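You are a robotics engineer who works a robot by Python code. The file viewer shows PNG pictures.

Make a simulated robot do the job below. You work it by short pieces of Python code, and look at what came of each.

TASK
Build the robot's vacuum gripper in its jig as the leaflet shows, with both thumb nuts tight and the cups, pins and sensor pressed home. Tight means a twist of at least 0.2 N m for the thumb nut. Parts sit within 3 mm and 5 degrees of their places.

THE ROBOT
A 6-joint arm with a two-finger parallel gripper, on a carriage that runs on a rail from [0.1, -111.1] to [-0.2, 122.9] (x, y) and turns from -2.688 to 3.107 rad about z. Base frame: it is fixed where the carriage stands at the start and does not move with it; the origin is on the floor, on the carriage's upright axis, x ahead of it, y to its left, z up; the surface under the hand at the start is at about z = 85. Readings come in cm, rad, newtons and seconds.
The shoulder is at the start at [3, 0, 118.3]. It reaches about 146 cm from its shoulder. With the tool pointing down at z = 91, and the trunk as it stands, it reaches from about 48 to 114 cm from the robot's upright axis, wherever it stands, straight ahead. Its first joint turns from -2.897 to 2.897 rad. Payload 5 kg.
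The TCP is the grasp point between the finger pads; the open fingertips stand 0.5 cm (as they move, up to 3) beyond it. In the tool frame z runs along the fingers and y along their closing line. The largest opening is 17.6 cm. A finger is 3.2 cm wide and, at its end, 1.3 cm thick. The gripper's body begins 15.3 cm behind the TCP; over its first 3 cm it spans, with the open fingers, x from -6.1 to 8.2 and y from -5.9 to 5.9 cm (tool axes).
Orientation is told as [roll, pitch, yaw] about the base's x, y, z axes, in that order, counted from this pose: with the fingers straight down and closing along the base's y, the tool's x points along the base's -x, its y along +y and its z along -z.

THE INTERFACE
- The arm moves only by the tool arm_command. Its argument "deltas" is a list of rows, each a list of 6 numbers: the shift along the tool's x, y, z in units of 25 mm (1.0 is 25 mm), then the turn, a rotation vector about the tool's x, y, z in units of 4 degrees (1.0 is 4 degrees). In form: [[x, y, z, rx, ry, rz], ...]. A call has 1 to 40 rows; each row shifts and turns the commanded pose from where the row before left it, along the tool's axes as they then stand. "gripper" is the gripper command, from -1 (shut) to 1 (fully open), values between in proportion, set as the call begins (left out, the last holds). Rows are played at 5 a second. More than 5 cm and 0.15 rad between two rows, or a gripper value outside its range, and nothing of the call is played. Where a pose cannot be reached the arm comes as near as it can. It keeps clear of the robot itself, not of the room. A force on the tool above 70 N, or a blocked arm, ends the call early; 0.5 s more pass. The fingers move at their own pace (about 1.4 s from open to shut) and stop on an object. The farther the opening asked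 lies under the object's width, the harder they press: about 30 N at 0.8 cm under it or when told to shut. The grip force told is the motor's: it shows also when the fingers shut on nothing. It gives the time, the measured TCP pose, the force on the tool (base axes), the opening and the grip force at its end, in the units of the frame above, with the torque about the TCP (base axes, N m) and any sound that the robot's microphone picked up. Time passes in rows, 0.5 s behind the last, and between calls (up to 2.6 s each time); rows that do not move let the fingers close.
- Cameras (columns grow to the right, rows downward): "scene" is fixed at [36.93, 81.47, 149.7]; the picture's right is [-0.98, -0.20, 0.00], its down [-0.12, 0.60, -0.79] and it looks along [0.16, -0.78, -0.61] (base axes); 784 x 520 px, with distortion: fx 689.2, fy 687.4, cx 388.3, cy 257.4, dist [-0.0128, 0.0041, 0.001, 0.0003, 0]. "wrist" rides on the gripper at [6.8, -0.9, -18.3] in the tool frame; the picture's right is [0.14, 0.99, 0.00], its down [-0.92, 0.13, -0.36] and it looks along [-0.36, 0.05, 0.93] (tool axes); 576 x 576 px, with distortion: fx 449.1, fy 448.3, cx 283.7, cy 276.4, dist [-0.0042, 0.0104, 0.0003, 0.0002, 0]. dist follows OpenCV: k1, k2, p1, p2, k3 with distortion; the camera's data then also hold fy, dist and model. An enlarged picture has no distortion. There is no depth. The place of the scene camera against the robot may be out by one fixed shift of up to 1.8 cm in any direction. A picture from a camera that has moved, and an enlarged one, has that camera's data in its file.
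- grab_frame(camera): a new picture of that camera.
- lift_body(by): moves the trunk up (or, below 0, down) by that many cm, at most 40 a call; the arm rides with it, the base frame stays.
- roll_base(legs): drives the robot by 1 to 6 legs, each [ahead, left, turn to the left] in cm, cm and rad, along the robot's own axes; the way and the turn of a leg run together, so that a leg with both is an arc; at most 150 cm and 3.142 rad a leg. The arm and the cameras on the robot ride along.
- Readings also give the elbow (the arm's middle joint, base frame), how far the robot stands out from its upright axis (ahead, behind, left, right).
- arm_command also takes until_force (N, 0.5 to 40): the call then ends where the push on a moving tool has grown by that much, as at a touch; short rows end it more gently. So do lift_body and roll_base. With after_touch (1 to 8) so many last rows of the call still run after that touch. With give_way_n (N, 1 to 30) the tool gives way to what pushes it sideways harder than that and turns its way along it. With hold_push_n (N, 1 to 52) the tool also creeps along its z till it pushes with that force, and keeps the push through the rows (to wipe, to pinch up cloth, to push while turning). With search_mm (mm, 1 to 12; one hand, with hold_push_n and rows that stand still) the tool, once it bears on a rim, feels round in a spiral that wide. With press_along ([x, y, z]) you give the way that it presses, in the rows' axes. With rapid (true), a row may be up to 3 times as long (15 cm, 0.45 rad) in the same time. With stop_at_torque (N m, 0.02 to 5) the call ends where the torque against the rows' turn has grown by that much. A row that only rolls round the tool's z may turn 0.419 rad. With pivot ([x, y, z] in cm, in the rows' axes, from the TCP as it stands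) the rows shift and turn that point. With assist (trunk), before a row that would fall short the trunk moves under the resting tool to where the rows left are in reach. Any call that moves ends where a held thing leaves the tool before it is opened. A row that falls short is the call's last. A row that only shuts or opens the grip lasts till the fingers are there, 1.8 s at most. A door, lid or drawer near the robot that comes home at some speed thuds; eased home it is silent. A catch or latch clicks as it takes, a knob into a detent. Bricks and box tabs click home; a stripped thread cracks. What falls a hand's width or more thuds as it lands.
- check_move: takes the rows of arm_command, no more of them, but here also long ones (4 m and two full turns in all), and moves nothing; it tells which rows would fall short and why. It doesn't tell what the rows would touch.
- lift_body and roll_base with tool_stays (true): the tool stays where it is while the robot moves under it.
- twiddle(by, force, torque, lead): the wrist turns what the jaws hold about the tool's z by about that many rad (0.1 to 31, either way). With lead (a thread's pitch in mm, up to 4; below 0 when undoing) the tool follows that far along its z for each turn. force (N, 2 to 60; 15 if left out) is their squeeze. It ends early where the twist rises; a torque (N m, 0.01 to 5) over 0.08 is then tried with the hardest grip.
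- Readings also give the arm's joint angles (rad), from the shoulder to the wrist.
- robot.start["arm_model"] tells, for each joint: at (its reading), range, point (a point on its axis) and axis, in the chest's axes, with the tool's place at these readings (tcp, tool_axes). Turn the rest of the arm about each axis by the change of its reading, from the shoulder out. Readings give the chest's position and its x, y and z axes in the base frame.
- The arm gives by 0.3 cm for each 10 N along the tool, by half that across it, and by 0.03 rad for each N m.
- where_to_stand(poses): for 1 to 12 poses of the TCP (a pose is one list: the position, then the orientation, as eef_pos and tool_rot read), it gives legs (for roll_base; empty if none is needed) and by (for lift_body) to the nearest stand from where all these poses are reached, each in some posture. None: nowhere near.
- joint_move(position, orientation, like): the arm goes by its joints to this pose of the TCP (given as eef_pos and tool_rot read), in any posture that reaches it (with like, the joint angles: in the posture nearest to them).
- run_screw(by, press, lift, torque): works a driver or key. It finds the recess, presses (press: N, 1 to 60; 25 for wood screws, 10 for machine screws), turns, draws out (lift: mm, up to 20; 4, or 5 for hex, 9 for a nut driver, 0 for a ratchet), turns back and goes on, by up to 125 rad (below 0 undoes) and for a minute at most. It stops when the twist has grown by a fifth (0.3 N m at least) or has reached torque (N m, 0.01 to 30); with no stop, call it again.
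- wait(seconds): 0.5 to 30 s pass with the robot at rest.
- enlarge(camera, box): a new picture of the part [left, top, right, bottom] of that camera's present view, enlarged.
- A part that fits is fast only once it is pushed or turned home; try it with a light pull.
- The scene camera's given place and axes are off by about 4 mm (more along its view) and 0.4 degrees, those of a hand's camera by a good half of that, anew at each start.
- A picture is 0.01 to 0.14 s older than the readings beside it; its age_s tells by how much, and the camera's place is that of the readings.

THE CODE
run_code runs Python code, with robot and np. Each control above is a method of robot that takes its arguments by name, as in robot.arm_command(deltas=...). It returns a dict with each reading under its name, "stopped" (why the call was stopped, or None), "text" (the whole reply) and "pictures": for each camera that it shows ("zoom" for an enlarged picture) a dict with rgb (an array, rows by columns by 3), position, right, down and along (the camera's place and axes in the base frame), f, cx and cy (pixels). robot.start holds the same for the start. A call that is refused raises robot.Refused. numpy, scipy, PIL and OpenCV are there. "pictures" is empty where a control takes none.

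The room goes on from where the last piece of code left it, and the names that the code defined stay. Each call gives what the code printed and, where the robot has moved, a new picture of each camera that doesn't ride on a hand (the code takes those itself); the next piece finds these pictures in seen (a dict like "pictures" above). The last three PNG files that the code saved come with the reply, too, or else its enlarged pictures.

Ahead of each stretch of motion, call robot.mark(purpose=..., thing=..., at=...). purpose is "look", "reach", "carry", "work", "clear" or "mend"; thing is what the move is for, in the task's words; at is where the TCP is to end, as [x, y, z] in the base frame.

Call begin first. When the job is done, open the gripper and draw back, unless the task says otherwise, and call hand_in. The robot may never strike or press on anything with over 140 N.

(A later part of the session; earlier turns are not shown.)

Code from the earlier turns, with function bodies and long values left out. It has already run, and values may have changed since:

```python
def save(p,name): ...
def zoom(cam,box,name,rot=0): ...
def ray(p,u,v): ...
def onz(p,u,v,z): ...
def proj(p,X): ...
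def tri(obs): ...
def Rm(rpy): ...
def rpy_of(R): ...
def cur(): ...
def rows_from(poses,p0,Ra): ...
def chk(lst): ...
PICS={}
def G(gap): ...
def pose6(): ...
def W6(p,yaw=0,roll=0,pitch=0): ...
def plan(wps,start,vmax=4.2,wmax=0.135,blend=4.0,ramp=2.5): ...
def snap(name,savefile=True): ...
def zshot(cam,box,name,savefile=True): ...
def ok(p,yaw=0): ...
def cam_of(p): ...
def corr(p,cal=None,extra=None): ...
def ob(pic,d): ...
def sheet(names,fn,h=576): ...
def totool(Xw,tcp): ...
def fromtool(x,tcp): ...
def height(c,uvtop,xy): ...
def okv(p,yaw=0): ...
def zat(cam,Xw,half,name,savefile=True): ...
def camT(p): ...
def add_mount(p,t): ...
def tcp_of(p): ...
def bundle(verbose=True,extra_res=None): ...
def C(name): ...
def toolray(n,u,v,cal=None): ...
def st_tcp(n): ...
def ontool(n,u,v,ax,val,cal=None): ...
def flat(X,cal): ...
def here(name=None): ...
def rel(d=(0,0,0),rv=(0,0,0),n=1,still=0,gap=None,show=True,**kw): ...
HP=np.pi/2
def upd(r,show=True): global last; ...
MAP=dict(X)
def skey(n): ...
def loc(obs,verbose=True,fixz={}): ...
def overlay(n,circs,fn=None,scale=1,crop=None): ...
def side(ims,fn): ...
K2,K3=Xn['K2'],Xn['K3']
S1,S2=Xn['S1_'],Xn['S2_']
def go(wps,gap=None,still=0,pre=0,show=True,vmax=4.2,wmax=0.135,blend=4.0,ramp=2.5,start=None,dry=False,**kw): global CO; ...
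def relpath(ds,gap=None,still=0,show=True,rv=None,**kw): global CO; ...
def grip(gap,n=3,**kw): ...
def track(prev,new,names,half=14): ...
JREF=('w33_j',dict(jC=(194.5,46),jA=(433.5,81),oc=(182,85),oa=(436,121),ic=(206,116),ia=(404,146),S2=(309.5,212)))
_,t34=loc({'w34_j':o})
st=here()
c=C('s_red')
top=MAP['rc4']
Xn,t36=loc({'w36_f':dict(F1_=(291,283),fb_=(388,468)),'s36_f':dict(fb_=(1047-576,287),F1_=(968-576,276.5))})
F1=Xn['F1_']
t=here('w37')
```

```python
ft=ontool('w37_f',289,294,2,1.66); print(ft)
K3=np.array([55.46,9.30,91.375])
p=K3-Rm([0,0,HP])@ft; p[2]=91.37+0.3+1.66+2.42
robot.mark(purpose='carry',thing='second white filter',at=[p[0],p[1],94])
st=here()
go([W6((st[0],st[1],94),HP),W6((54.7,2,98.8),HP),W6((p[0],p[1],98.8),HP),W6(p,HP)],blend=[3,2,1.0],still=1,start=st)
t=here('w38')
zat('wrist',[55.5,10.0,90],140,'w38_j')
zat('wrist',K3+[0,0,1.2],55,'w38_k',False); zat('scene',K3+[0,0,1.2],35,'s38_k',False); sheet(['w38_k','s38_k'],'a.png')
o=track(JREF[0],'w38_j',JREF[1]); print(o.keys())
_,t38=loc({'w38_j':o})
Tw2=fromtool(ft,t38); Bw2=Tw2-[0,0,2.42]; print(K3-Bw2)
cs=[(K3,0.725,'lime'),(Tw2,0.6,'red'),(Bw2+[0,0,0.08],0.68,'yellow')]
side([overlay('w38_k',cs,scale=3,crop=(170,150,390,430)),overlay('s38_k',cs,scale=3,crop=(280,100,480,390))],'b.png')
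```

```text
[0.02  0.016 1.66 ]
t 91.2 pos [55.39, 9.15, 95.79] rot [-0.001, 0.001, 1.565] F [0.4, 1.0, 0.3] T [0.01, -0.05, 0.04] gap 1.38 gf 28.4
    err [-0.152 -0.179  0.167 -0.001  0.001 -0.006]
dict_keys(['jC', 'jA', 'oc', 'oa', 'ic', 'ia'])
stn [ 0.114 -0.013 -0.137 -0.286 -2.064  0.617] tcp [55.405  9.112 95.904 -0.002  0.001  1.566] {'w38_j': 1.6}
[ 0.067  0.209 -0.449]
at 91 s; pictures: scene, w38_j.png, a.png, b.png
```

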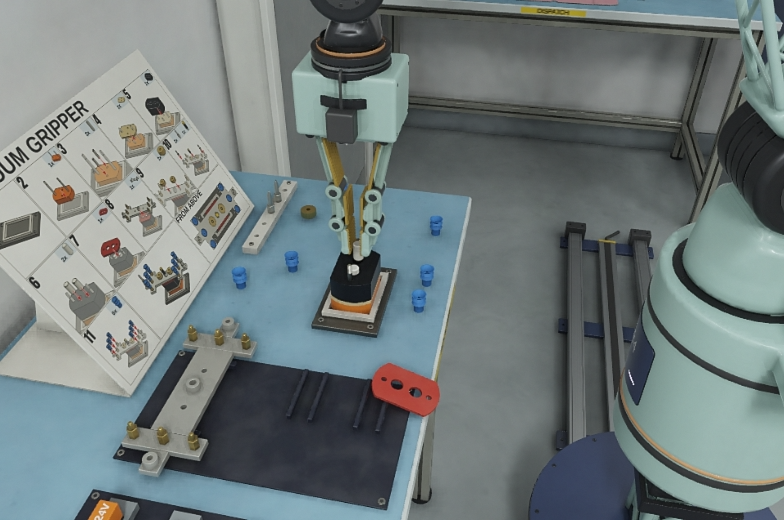

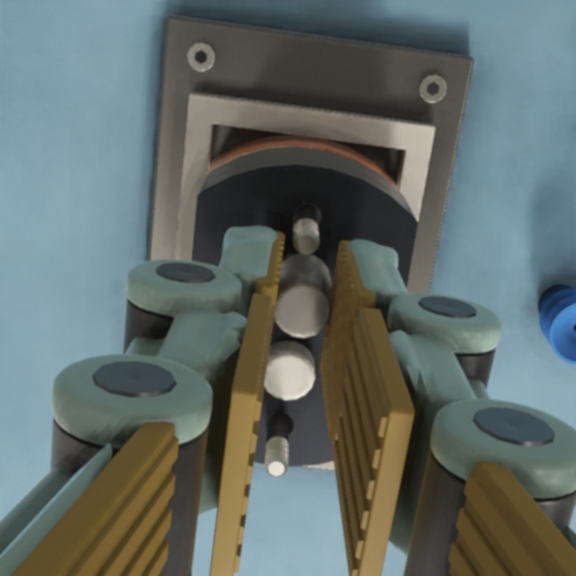

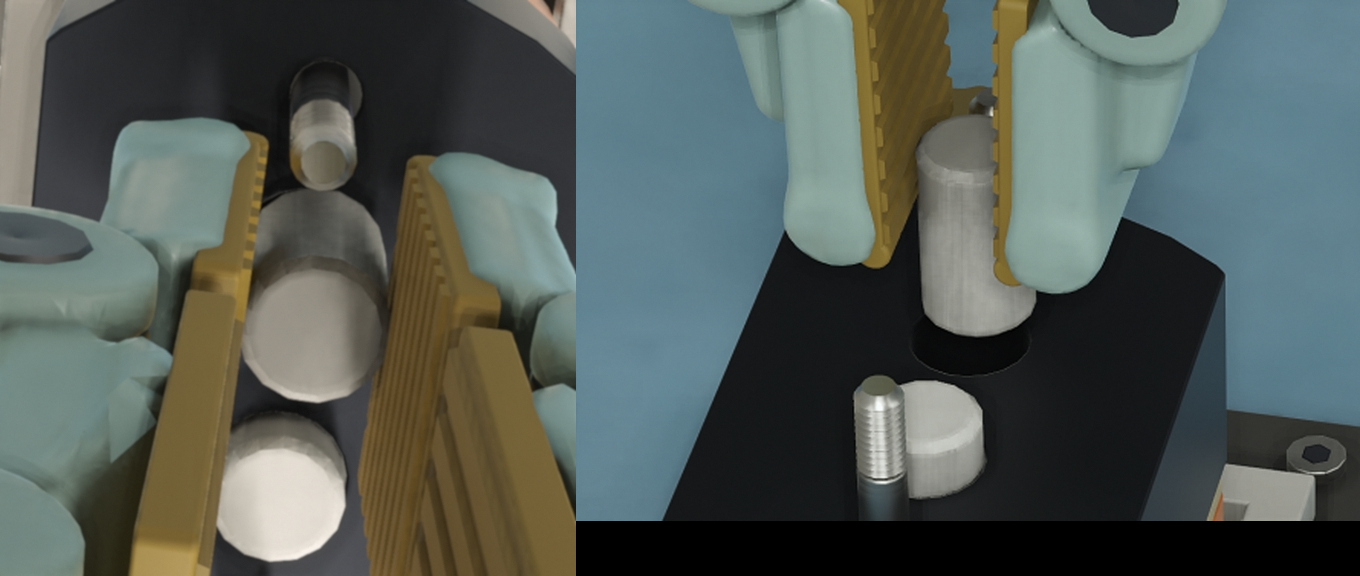

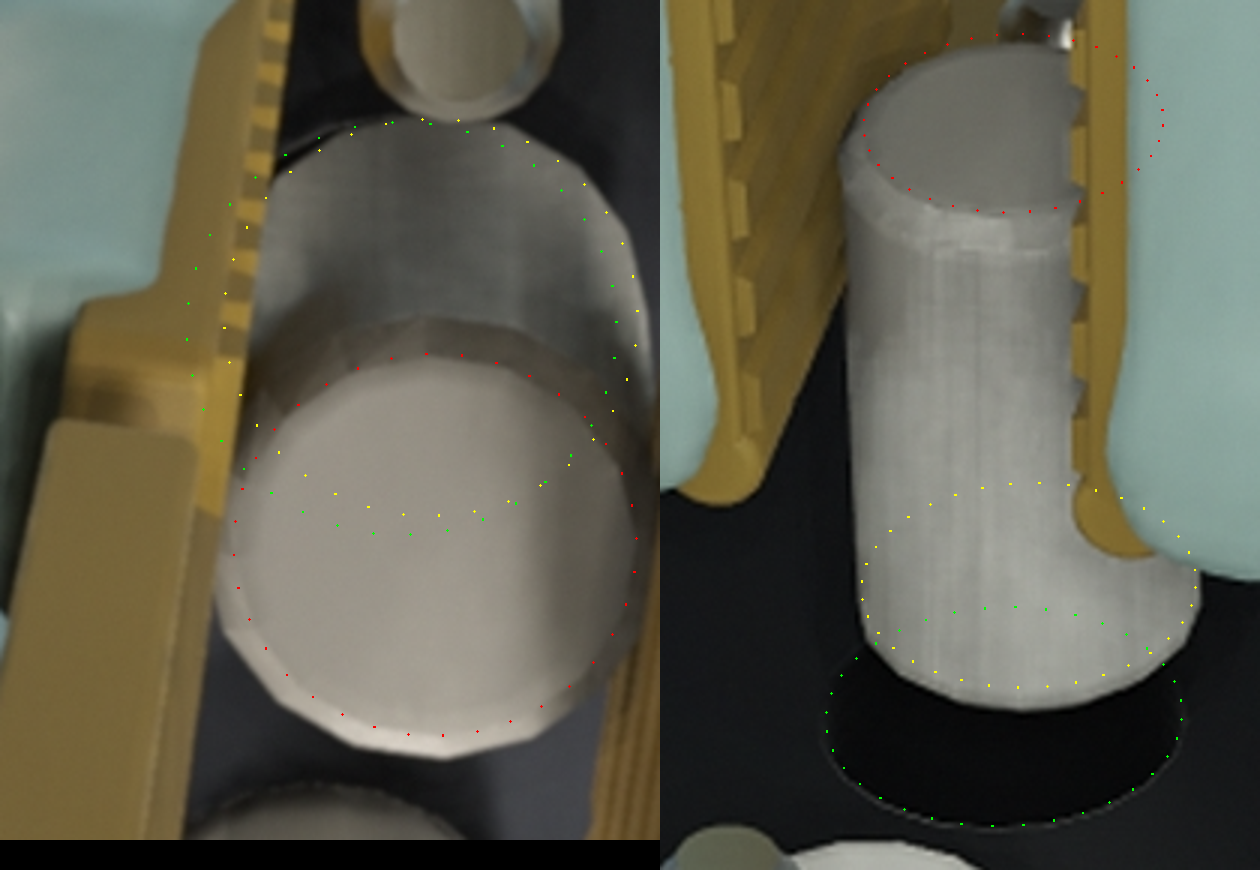

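```python
relpath([(0.05,0.125,-0.1),(0,0,-0.15),(0,0,-0.2),(0,0,-0.2),(0,0,-0.3),(0,0,-0.3),(0,0,-0.3),(0,0,-0.2),(0,0,-0.08)],until_force=6)
t=here('w39'); print(t,t[2]-t38[2])
zat('wrist',K3+[0,0,1.2],55,'w39_k',False); zat('scene',K3+[0,0,1.2],35,'s39_k',False); sheet(['w39_k','s39_k'],'a.png')
zshot('scene',[85,225,175,285],'leaf7'); zshot('scene',[112,190,172,245],'leaf8')
```

```text
t 93.5 pos [55.45, 9.42, 93.9] rot [-0.001, 0.001, 1.565] F [0.9, -0.1, 0.5] T [-0.02, 0.05, 0.02] gap 1.38 gf 28.1
[55.402  9.383 93.952  0.     0.001  1.566] -1.9517205292827242
at 93 s; pictures: scene, a.png, leaf7.png, leaf8.png
```

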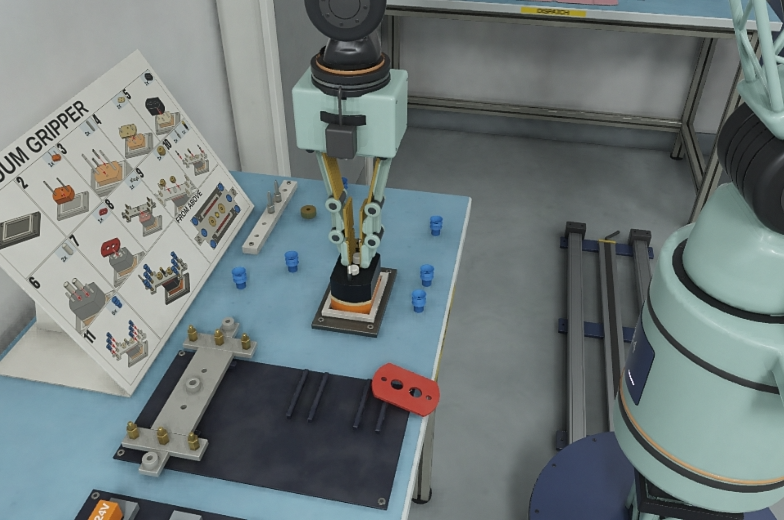

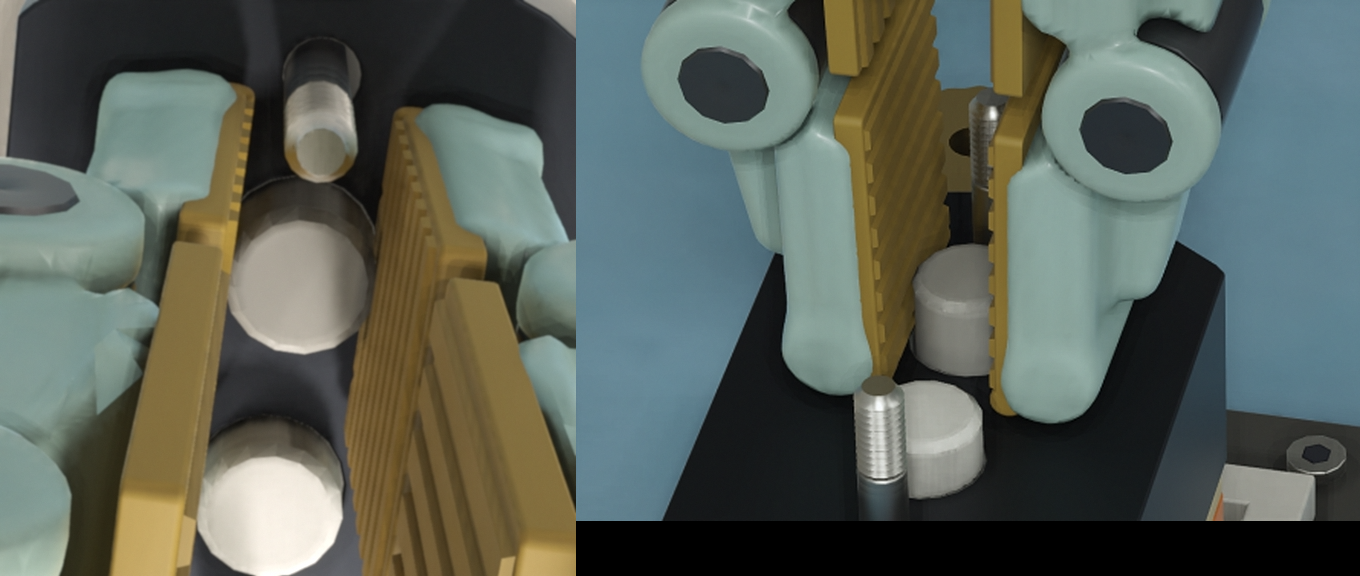

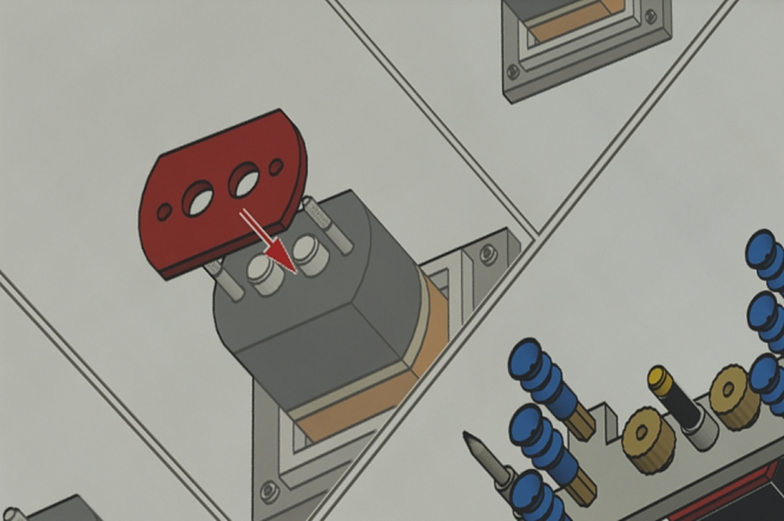

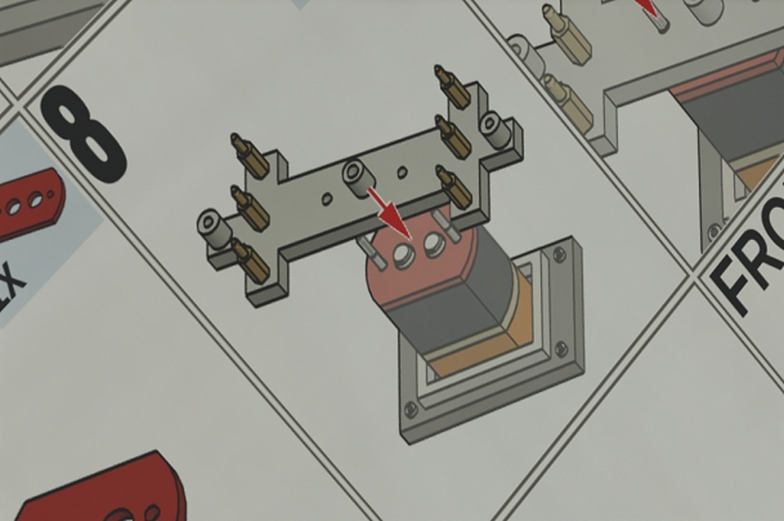

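```python
P=np.array([MAP[k] for k in ('r1','r2','r3','r4','rc1','rc2','rc3','rc4')]); rc=P[:4].mean(0)
n=np.linalg.svd(P-P.mean(0))[2][2]; n*=np.sign(n[2]); ax=MAP['r1']-MAP['r4']; ax-=n*(ax@n); ax/=np.linalg.norm(ax)
Rr=np.stack([-ax,np.cross(-n,-ax),-n],1); rr=rpy_of(Rr); print(rc,n,rr,[(Rr.T@(p-rc)).round(2) for p in P])
c=C('w1_red')
print('ribs',[onz(c,*uv,86.55).round(2) for uv in [(431,240),(430,253),(402,342),(400,355),(141,307),(140,320)]])
c=C('w3_or'); print([onz(c,*uv,86.55).round(2) for uv in [(108,133),(106,157)]])
# hole wall height gives the thickness
c=C('s_red'); 
for th in (0.4,0.5,0.6): print(th,proj(c,np.array([MAP['rc4']-n*th,MAP['rc3']-n*th])))
pg=rc+n*(2.55-0.5)
def chk6(L):
    st=here(); return robot.check_move(deltas=rows_from([(np.array(q[:3]),Rm(q[3:])) for q in L],st[:3],Rm(st[3:])))['text']
for h in (0,2,4,6,8): print(h,chk6([W6((55.5,12,97.5),HP),W6((56,24,94),0),np.r_[pg+n*h,rr]])[:260])
```

```text
[45.498 26.085 86.372] [-0.233 -0.009  0.972] [ 0.035 -0.233 -0.112] [array([-2.9 , -0.  ,  0.01]), array([-1.2, -0. , -0. ]), array([ 1.2 ,  0.01, -0.02]), array([ 2.9 , -0.  ,  0.01]), array([-3.09, -2.77, -0.  ]), array([ 3.11, -2.83,  0.03]), array([-3.11,  2.81,  0.03]), array([ 3.06,  2.78, -0.  ])]
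ribs [array([47.34, 32.64, 86.55]), array([47.65, 32.72, 86.55]), array([49.91, 32.71, 86.55]), array([50.24, 32.76, 86.55]), array([50.  , 25.39, 86.55]), array([50.32, 25.45, 86.55])]
[array([47.07, 32.81, 86.55]), array([47.56, 32.86, 86.55])]
0.4 [[516.339 465.229]
 [178.    325.642]]
0.5 [[514.79  468.782]
 [176.725 329.277]]
0.6 [[513.244 472.33 ]
 [175.451 332.907]]
0 every row is in reach
2 every row is in reach
4 would fall short: row 3 (row 3: the arm would meet the robot's body; short by 2.3 cm and 0.052 rad; the last pose is in reach with the trunk moved by 30.0 cm; with assist the robot looks for a place from which the rows are in reach)
6 would fall short: row 3 (row 3: the arm would meet the robot's body; short by 4.2 cm and 0.087 rad; no clear posture reaches the last pose from here; it does with the tool turned by [0.035, 0.262, 0.017] rad about the base axes; with assist the robot looks for
8 would fall short: row 3 (row 3: the arm would meet the robot's body; short by 5.7 cm and 0.122 rad; no clear posture reaches the last pose from here; it does with the tool turned by [-0.314, 0.401, -0.07] rad about the base axes; with assist the robot looks fo
at 93 s; pictures: scene
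```

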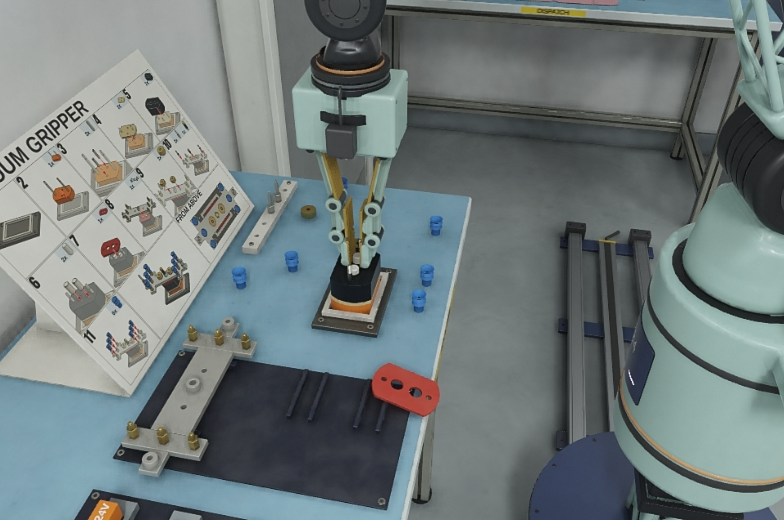

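```python
pg=rc+n*(2.55-0.4)
st=here()
wp=[W6((st[0],st[1],97.6),HP),W6((55.5,17,97.3),1.25),np.r_[[50,25.6,92.2],rr*[0.6,0.6,1]],np.r_[pg+n*1.5,rr]]
go(wp,start=st,blend=[1.2,3,3],dry=True)
robot.mark(purpose='reach',thing='red plate',at=[float(x) for x in pg])
go(wp,gap=7.0,pre=2,blend=[1.2,3,3],still=1,start=st)
t=here('w40')
zat('wrist',rc,150,'w40_r')
zat('scene',rc+[0,0,1],65,'s40_r')
zat('scene',[55.5,10.5,92],45,'s40_k')
```

```text
17 every row is in reach
t 98.9 pos [44.75, 26.0, 89.98] rot [0.035, -0.233, -0.113] F [0.2, 0.5, 0.9] T [0.0, -0.03, -0.01] gap 6.97 gf 0.0
    err [ 0.082 -0.118  0.103  0.     0.001 -0.002]
at 99 s; pictures: scene, w40_r.png, s40_r.png, s40_k.png
```

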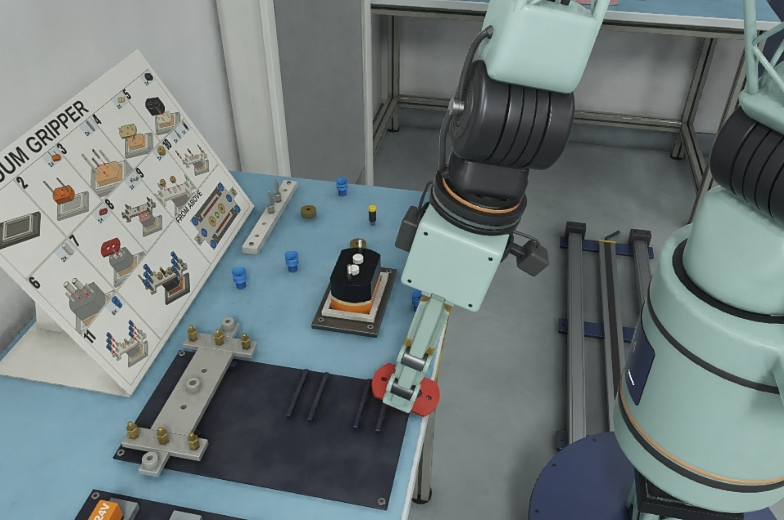

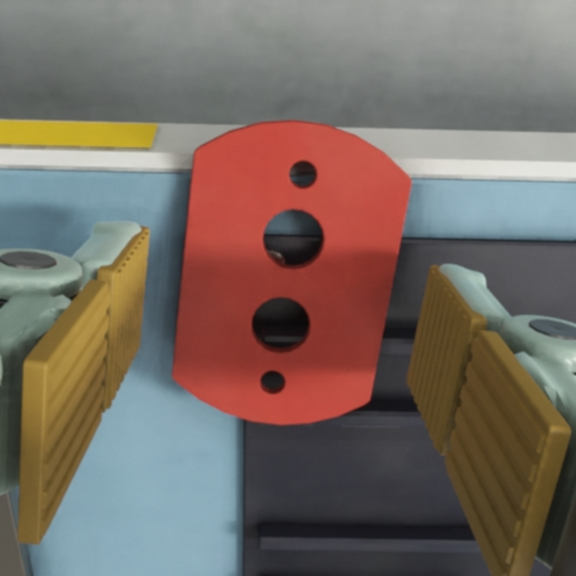

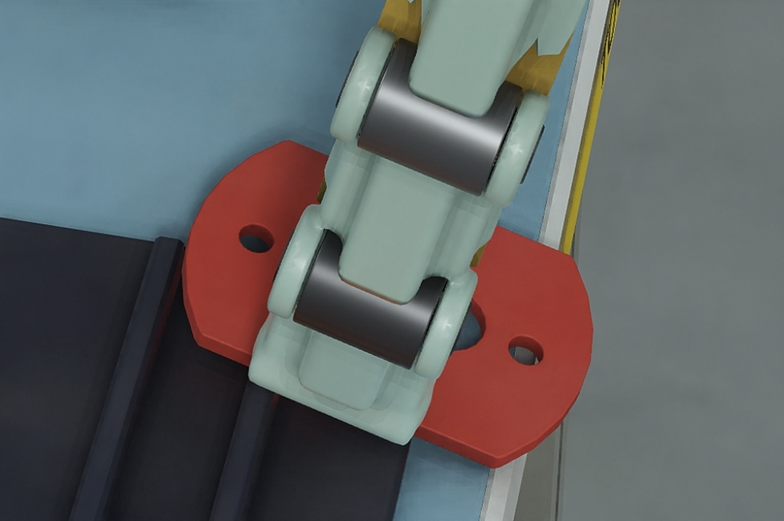

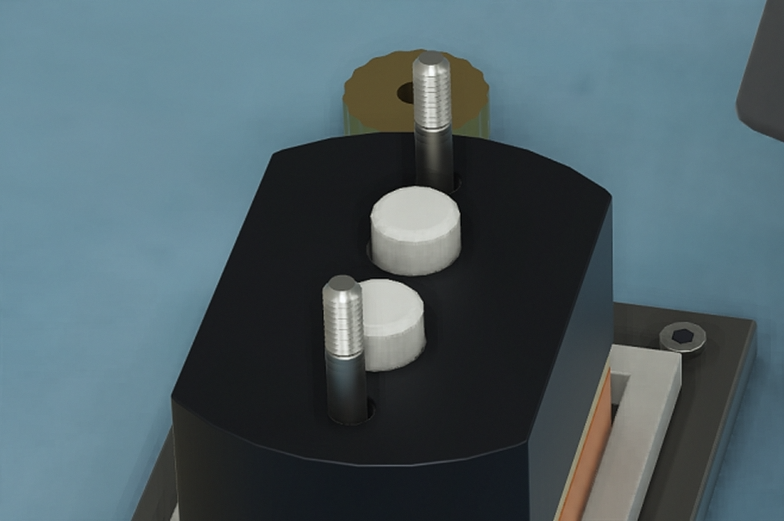

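```python
c=C('s40_k'); print('filters',height(c,(382,301),K2[:2]),height(c,(415,208),K3[:2]))
Xn,t40=loc({'w40_r':dict(r4=(303,174),r3=(293.5,238),r2=(280.5,323.5),r1=(273,382),rc2=(195,152),rc4=(411,180),rc1=(172,377),rc3=(371,402))})
q=totool(rc,t40); print(q)
R=Rm(t40[3:]); lat=R@np.array([q[0],(q[1]-0.02)*0.7,0]); dn=R[:,2]
relpath([lat+dn*0.4,dn*0.45,dn*0.35]+[dn*0.15]*6,until_force=4)
t=here('w41'); print(t, totool(rc,t))
zat('wrist',rc,150,'w41_r')
zat('scene',rc+[0,2,0],45,'s41_r')
```

```text
filters [55.355 11.687 92.144] [55.423  9.29  92.121]
stn [ 0.123  0.02   0.036  0.707 -0.756 -0.539] tcp [44.843 25.894 90.113  0.036 -0.231 -0.115] {'w40_r': 2.2}
[0.245 0.128 3.793]
t 100.8 pos [44.94, 26.09, 88.51] rot [0.036, -0.23, -0.113] F [0.5, 0.3, -0.3] T [0.0, 0.0, 0.03] gap 6.97 gf 0.1
    ["stopped in row 7: the force on the tool changed by as much as was asked; the commanded pose now lies on the row's line, as far along as the tool got"]
[44.91  26.078 88.494  0.037 -0.231 -0.114] [-0.082 -0.008  2.201]
at 101 s; pictures: scene, w41_r.png, s41_r.png
```

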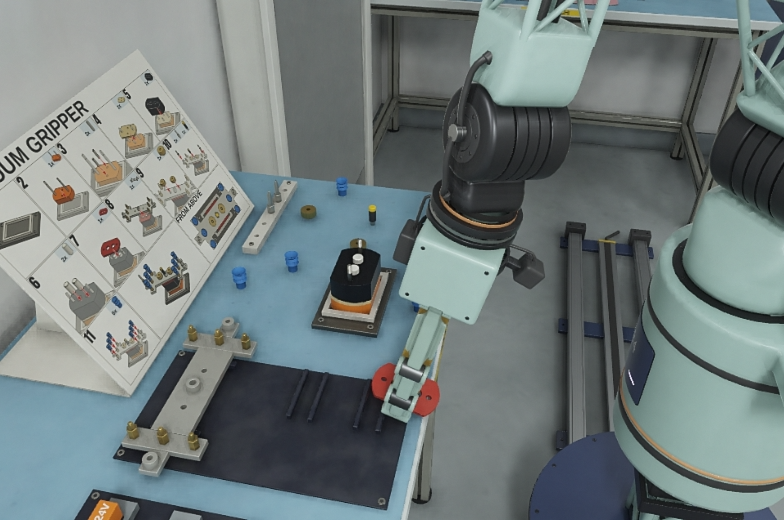

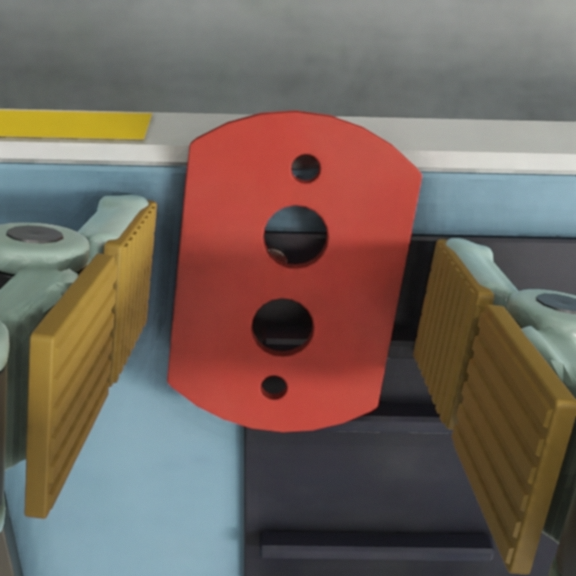

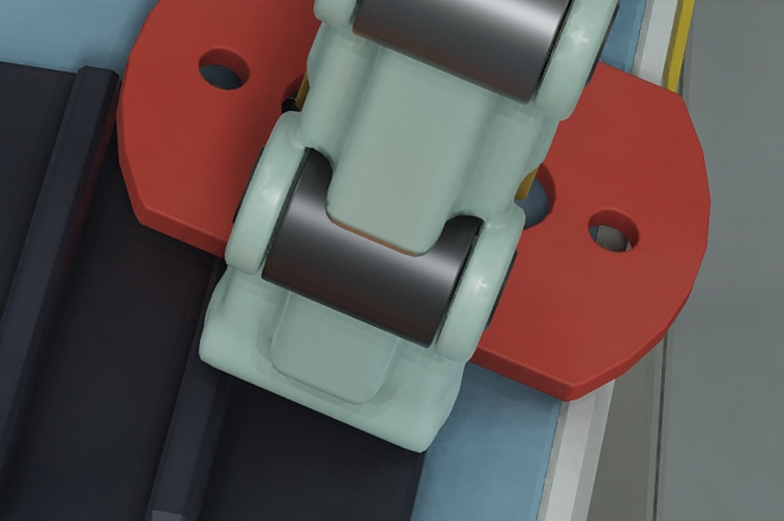

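```python
Xn,t41=loc({'w41_r':dict(r4=(306,168),r3=(296,236.5),r2=(283,326.5),r1=(274,387),rc2=(189,145),rc4=(421,174),rc1=(167,382),rc3=(379,408))})
print(totool(rc,t41))
relpath([dn*0.08],still=3,gap=4.6)
t=here('w42'); print(t)
zat('wrist',rc,150,'w42_r')
zat('scene',rc+[0,2,0],45,'s42_r')
```

```text
stn [ 0.118 -0.022  0.029  0.232 -0.578 -0.909] tcp [45.008 26.038 88.514  0.038 -0.231 -0.116] {'w41_r': 2.7}
[0.023 0.019 2.197]
t 102.2 pos [44.88, 26.23, 88.66] rot [0.04, -0.232, -0.113] F [-0.9, 0.7, 3.4] T [0.1, -0.04, -0.01] gap 5.65 gf 29.1
    ['mean force: [-0.19, 1.48, 3.57]']
[44.888 26.156 88.638  0.04  -0.231 -0.114]
at 102 s; pictures: scene, w42_r.png, s42_r.png
```

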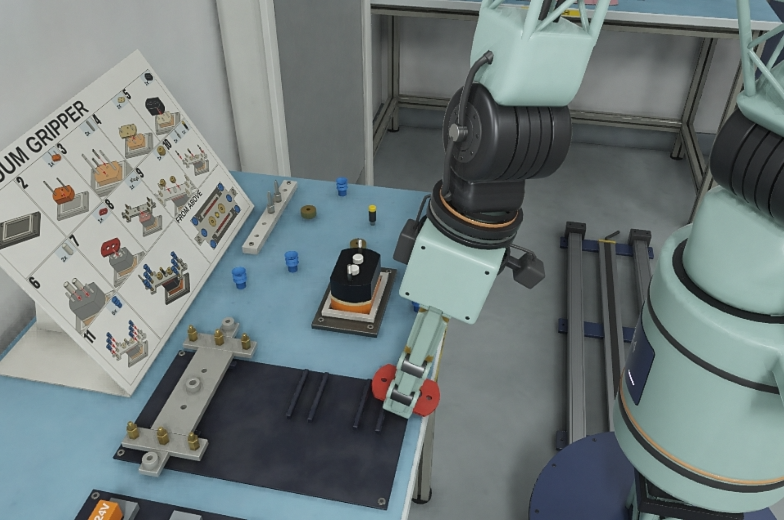

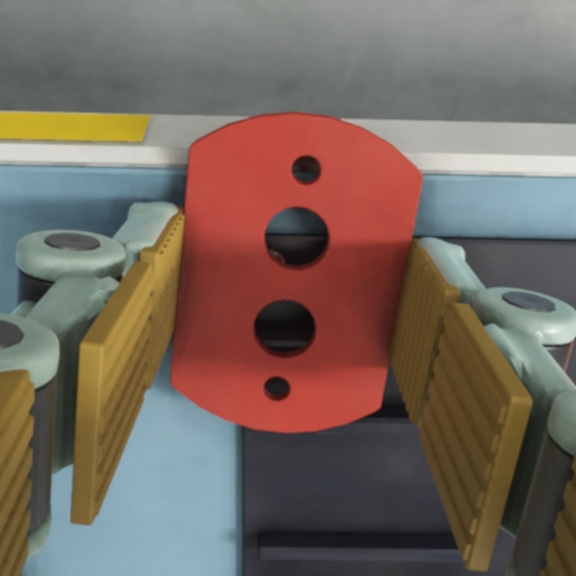

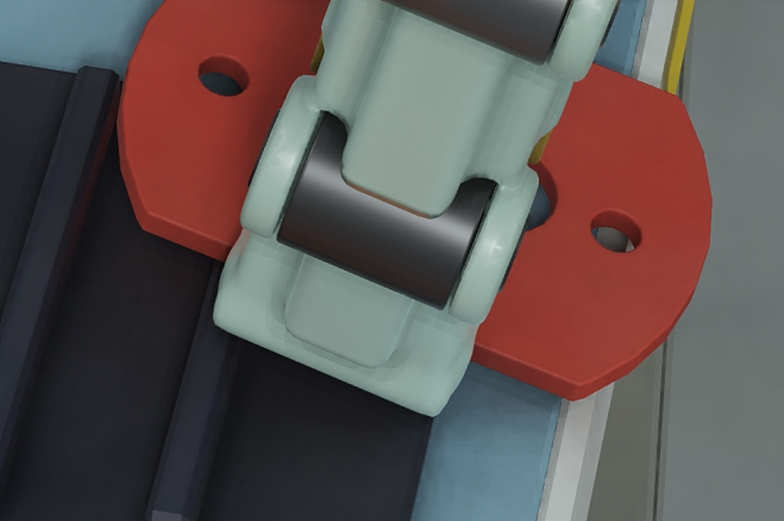

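```python
Hh={k:ontool('w42_r',*uv,2,2.22) for k,uv in dict(r4=(306.5,169.5),r3=(297,237.5),r2=(285,328),r1=(277,388.5)).items()}
rt=np.mean(list(Hh.values()),0); print(Hh,rt)
AC=(S1+S2)/2
p=AC-Rm([0,0,HP+0.008])@rt; p[2]=96.8
robot.mark(purpose='carry',thing='red plate',at=[p[0],p[1],94])
st=here()
wp=[np.r_[st[:3]+n*1.7+[0.3,0,0],rr],np.r_[[49.5,25.3,93],rr*[0.4,0.4,0]],W6((55,19,97.7),1.1),W6((p[0],p[1],97.7),HP+0.008),W6(p,HP+0.008)]
go(wp,blend=[1,3,3,0.6],still=1,start=st)
t=here('w43')
zat('wrist',[55.5,10.5,94.3],130,'w43_r')
zat('scene',[55.5,10.5,94],45,'s43_r')
zat('wrist',[55.5,10.0,90],140,'w43_j')
```

```text
{'r4': array([2.96 , 0.004, 2.22 ]), 'r3': array([1.283, 0.017, 2.22 ]), 'r2': array([-1.107,  0.05 ,  2.22 ]), 'r1': array([-2.817,  0.075,  2.22 ])} [0.08  0.036 2.22 ]
t 106.6 pos [55.46, 10.57, 96.71] rot [-0.004, 0.003, 1.58] F [0.0, 0.3, -0.1] T [-0.03, 0.03, 0.0] gap 5.65 gf 29.2
    err [-0.124 -0.072 -0.12  -0.005  0.005 -0.001]
at 107 s; pictures: scene, w43_r.png, s43_r.png, w43_j.png
```

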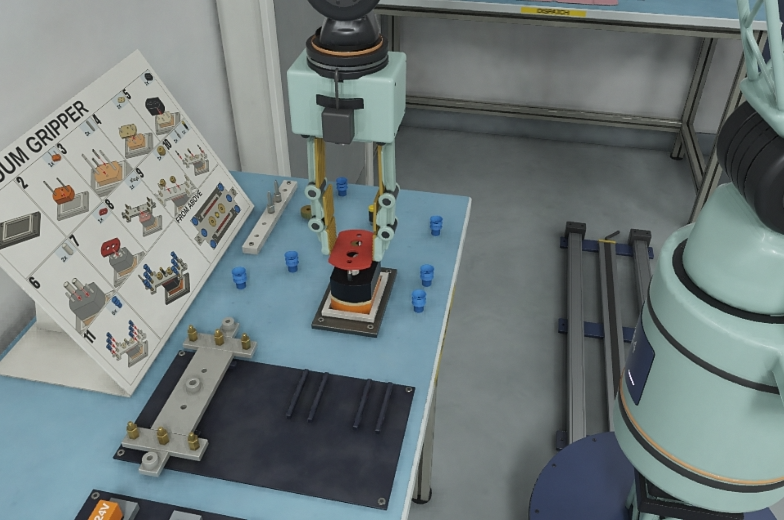

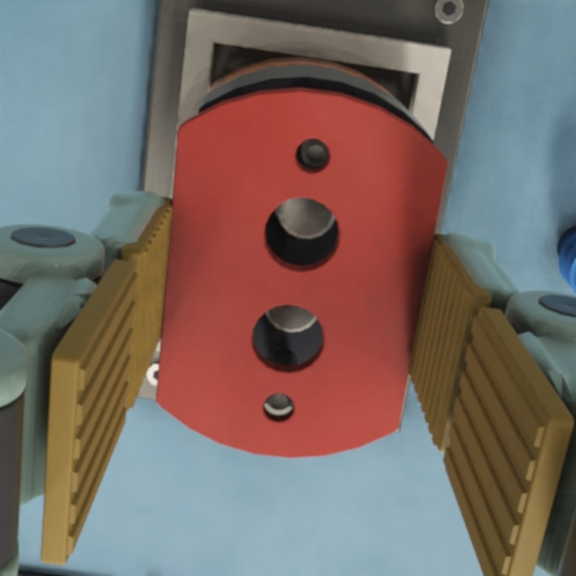

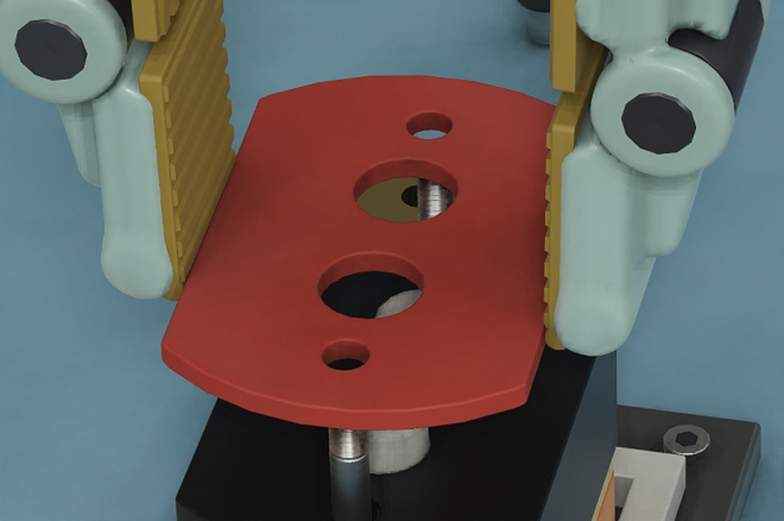

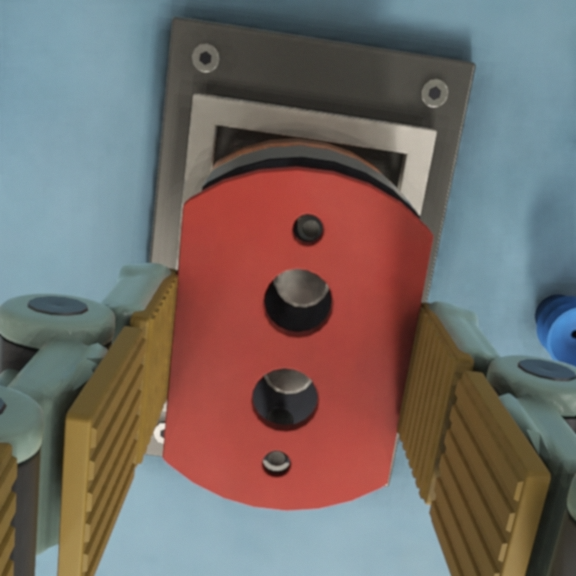

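```python
o=track(JREF[0],'w43_j',JREF[1]); o.pop('S2',None); print(o.keys())
Xn,t43=loc({'w43_j':o,'w43_r':dict(R4=(313,155),R3=(302,233.5),R2=(288,338),R1=(279,407.5)),'s43_r':dict(R4=(429.5,124.5),R3=(405.5,189),R2=(371.5,284.5),R1=(346,354.5))})
print(S1-Xn['R1'],S2-Xn['R4'],K2-Xn['R2'],K3-Xn['R3'])
zat('wrist',S1,48,'w43_a',False); zat('wrist',S2,48,'w43_b',False)
cs=[(S1,0.19,'lime'),(S2,0.19,'lime'),(Xn['R1'],0.35,'cyan'),(Xn['R4'],0.35,'cyan')]
side([overlay('w43_a',cs,scale=3,crop=(188,188,388,388)),overlay('w43_b',cs,scale=3,crop=(188,188,388,388))],'a.png')
```

```text
dict_keys(['jC', 'jA', 'oc', 'oa', 'ic', 'ia'])
stn [ 0.182  0.021 -0.032  0.122 -0.889  0.886] tcp [55.568 10.51  96.617 -0.006  0.005  1.577] {'w43_j': 1.4, 'w43_r': 0.4, 's43_r': 0.3}
   R1 [55.491 13.343 94.359] tool [-2.846  0.071  2.243]
   R2 [55.53  11.632 94.384] tool [-1.135  0.043  2.227]
   R3 [55.587  9.231 94.431] tool [1.267 0.002 2.192]
   R4 [55.613  7.551 94.464] tool [ 2.948 -0.013  2.168]
[-0.009  0.063 -0.52 ] [-0.084  0.084 -0.644] [-0.089  0.079 -3.005] [-0.127  0.069 -3.056]
at 107 s; pictures: a.png
```

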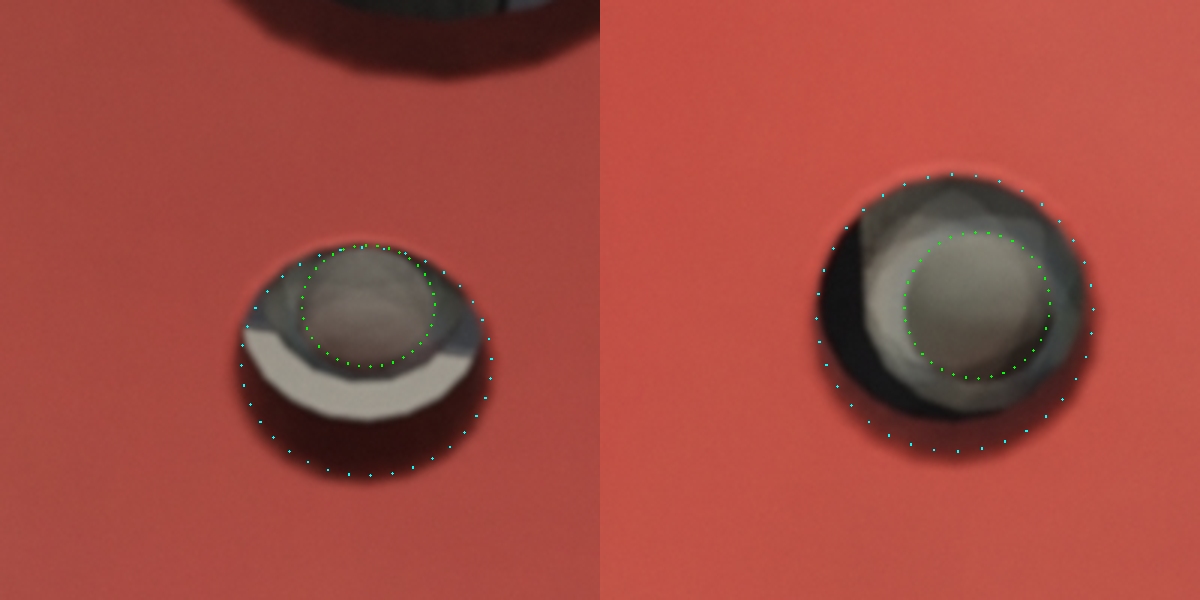

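```python
relpath([(-0.06,-0.005,0),(0,0,-0.1)]+[(0,0,-0.2)]*2+[(0,0,-0.4)]*3+[(0,0,-0.2)]*7,rv=(0.014,0,-0.012),until_force=5)
t=here('w44'); print(t,t[2]-t43[2])
zat('wrist',[55.5,10.5,t[2]-2.2],130,'w44_r')
zat('scene',[55.5,10.5,t[2]-2],50,'s44_r')
```

```text
t 108.7 pos [55.42, 10.43, 95.01] rot [0.002, -0.016, 1.566] F [0.4, -0.1, 0.2] T [0.0, -0.05, -0.01] gap 5.65 gf 29.4
    ["stopped in row 8: the force on the tool changed by as much as was asked; the commanded pose now lies on the row's line, as far along as the tool got"]
[55.388 10.446 95.14   0.002 -0.015  1.566] -1.4769818482152601
at 109 s; pictures: scene, w44_r.png, s44_r.png
```

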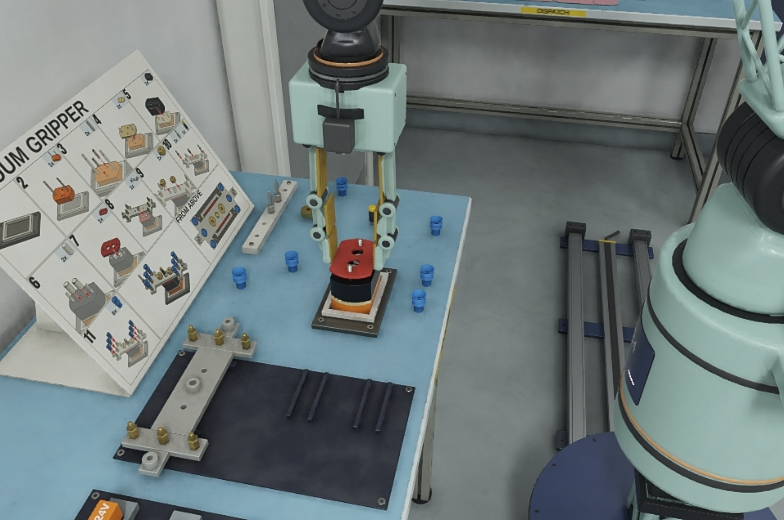

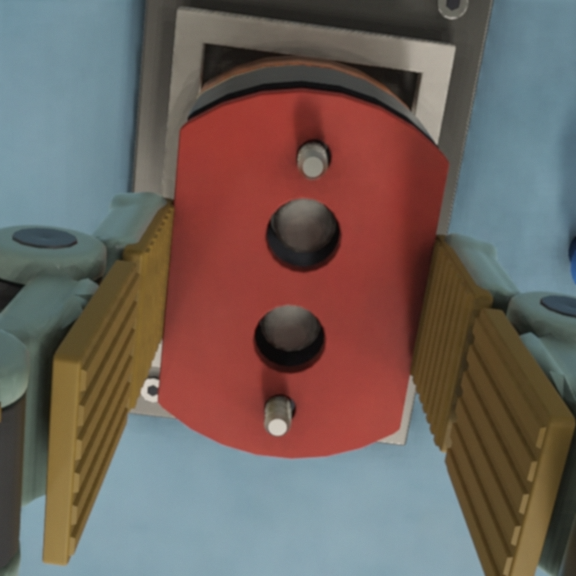

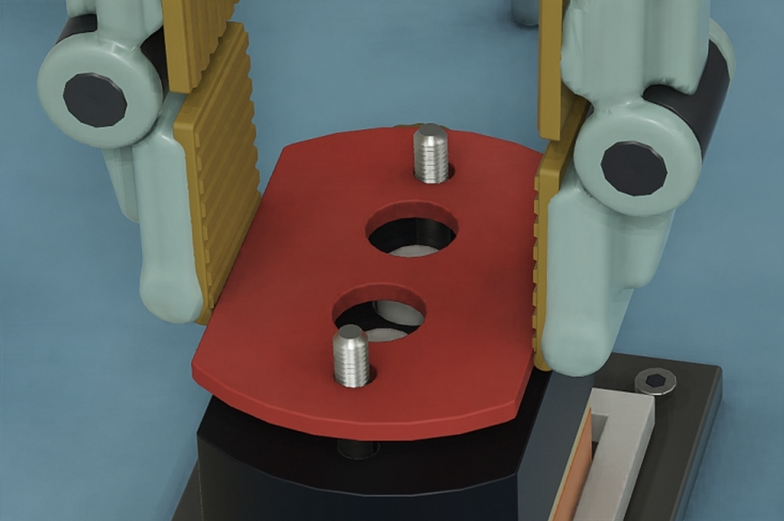

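```python
zat('wrist',[55.5,10.0,90],140,'w44_j',False)
o=track(JREF[0],'w44_j',JREF[1]); o.pop('S2',None); print(o.keys())
Xn,t44=loc({'w44_j':o,'w44_r':dict(R3=(303.5,234.5),R2=(289.5,338),S1_=(277,427),S2_=(313.5,167)),'s44_r':dict(R3=(412,228.5),R2=(379,312),S1_=(350.5,331),S2_=(429.5,129.5))})
print(K2-Xn['R2'],K3-Xn['R3'],(Xn['S1_']+Xn['S2_']-Xn['R2']-Xn['R3'])/2)
zat('wrist',[55.48,12.5,93],48,'w44_a',False); zat('wrist',[55.5,8.4,93],48,'w44_b',False); sheet(['w44_a','w44_b'],'a.png')
```

```text
dict_keys(['jC', 'jA', 'oc', 'oa', 'ic', 'ia'])
stn [ 0.111  0.018 -0.106  0.159 -1.208  0.796] tcp [55.483 10.483 95.164  0.001 -0.014  1.567] {'w44_j': 1.4, 'w44_r': 0.5, 's44_r': 0.5}
   R2 [55.452 11.651 92.908] tool [-1.136  0.033  2.273]
   R3 [55.465  9.263 92.908] tool [1.252 0.01  2.239]
   S1_ [55.482 13.395 93.844] tool [-2.893  0.012  1.362]
   S2_ [55.52   7.614 93.842] tool [ 2.887 -0.05   1.281]
[-0.01   0.06  -1.528] [-0.005  0.037 -1.533] [0.042 0.047 0.935]
at 109 s; pictures: a.png
```

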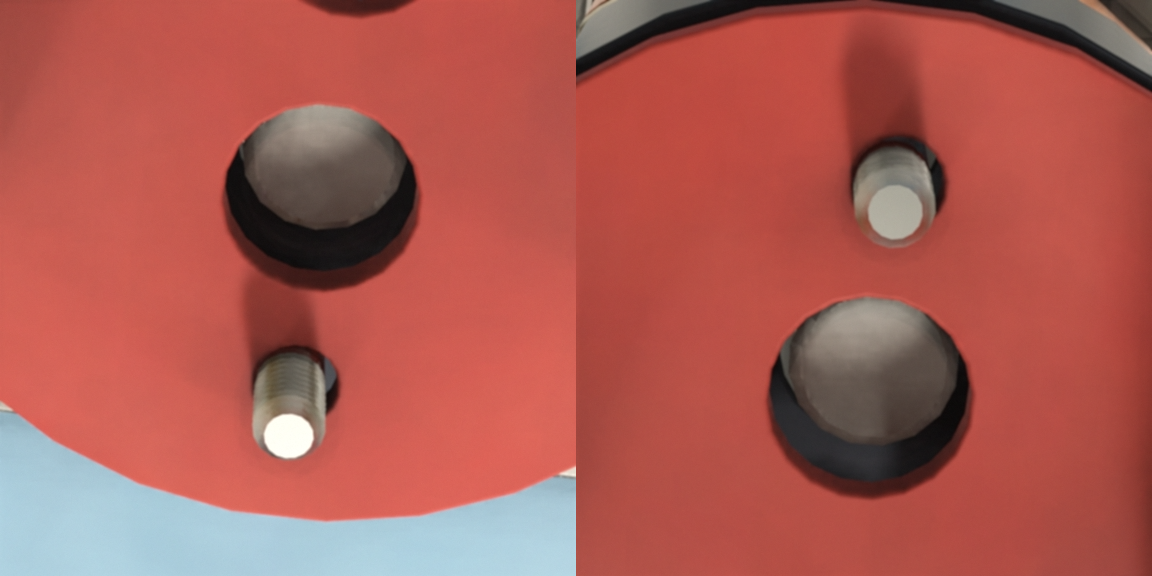

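```python
relpath([(0.03,0.045,0.02),(0,0,0)]+[(0,0,-0.15)]*11,until_force=5)
t=here('w45'); print(t,t[2]-t44[2])
zat('wrist',[55.5,10.5,t[2]-2.2],130,'w45_r')
zat('scene',[55.5,10.5,t[2]-2],50,'s45_r')
```

```text
t 111.2 pos [55.5, 10.59, 94.58] rot [0.0, -0.016, 1.566] F [-0.3, -0.8, 0.6] T [0.0, -0.01, 0.01] gap 5.65 gf 28.9
    ["stopped in row 10: the force on the tool changed by as much as was asked; the commanded pose now lies on the row's line, as far along as the tool got"]
[55.493 10.608 94.61   0.001 -0.015  1.565] -0.5537344328604519
at 111 s; pictures: scene, w45_r.png, s45_r.png
```

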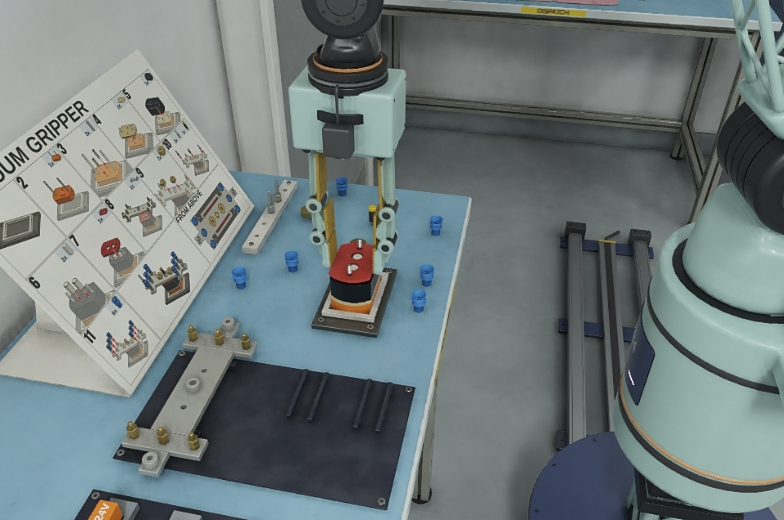

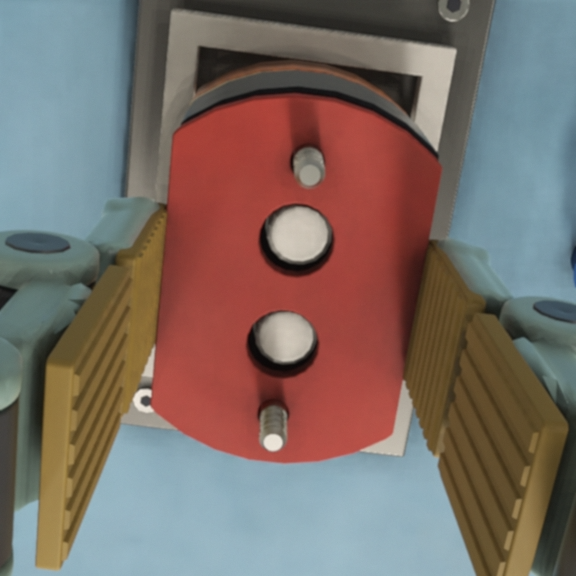

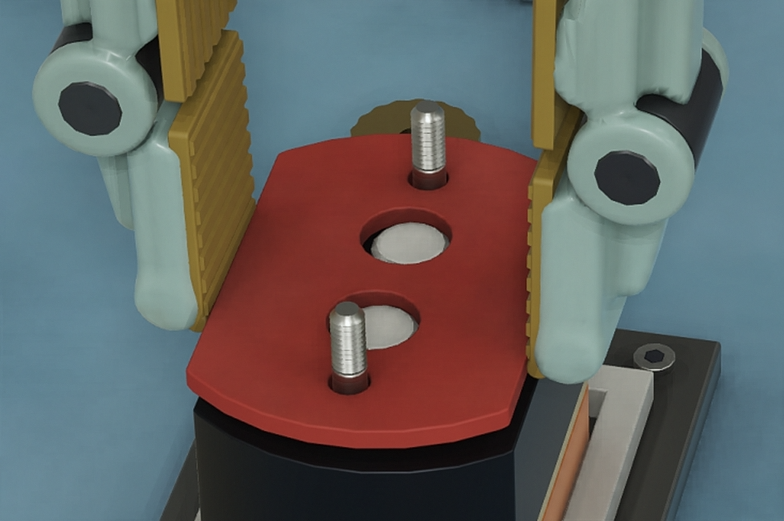

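```python
zat('wrist',[55.5,10.0,90],140,'w45_j',False)
o=track(JREF[0],'w45_j',JREF[1]); o.pop('S2',None); print(o.keys())
Xn,t45=loc({'w45_j':o,'w45_r':dict(R3=(297,240.5),R2=(283,344),S1_=(272.5,441),S2_=(310,174.5),Fa=(284.5,336),Fb=(298.5,236)),'s45_r':dict(R3=(406,235.5),R2=(373.5,319.5),S1_=(347.5,307.5),S2_=(427,105),Fa=(380,327),Fb=(409.5,243))})
print(Xn['Fa']-Xn['R2'],Xn['Fb']-Xn['R3'],(Xn['S1_']+Xn['S2_']-Xn['R2']-Xn['R3'])/2)
zat('wrist',[55.48,10.5,92.3],48,'w45_a',False); zat('scene',[55.48,10.5,92.3],24,'s45_a',False); sheet(['w45_a','s45_a'],'a.png')
```

```text
dict_keys(['jC', 'jA', 'oc', 'oa', 'ic', 'ia'])
stn [ 0.045 -0.021 -0.1   -0.233 -1.462  1.413] tcp [55.548 10.6   94.538 -0.    -0.014  1.567] {'w45_j': 1.4, 'w45_r': 1.3, 's45_r': 0.9}
   Fa [55.451 11.676 92.07 ] tool [-1.04   0.103  2.483]
   Fb [55.489  9.348 92.115] tool [1.286 0.055 2.405]
   R2 [55.509 11.785 92.308] tool [-1.153  0.045  2.246]
   R3 [55.527  9.398 92.311] tool [1.234 0.017 2.209]
   S1_ [55.504 13.412 93.832] tool [-2.801  0.056  0.745]
   S2_ [55.54   7.638 93.856] tool [ 2.971 -0.003  0.64 ]
[-0.058 -0.109 -0.239] [-0.038 -0.05  -0.197] [ 0.004 -0.066  1.534]
at 111 s; pictures: a.png
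```

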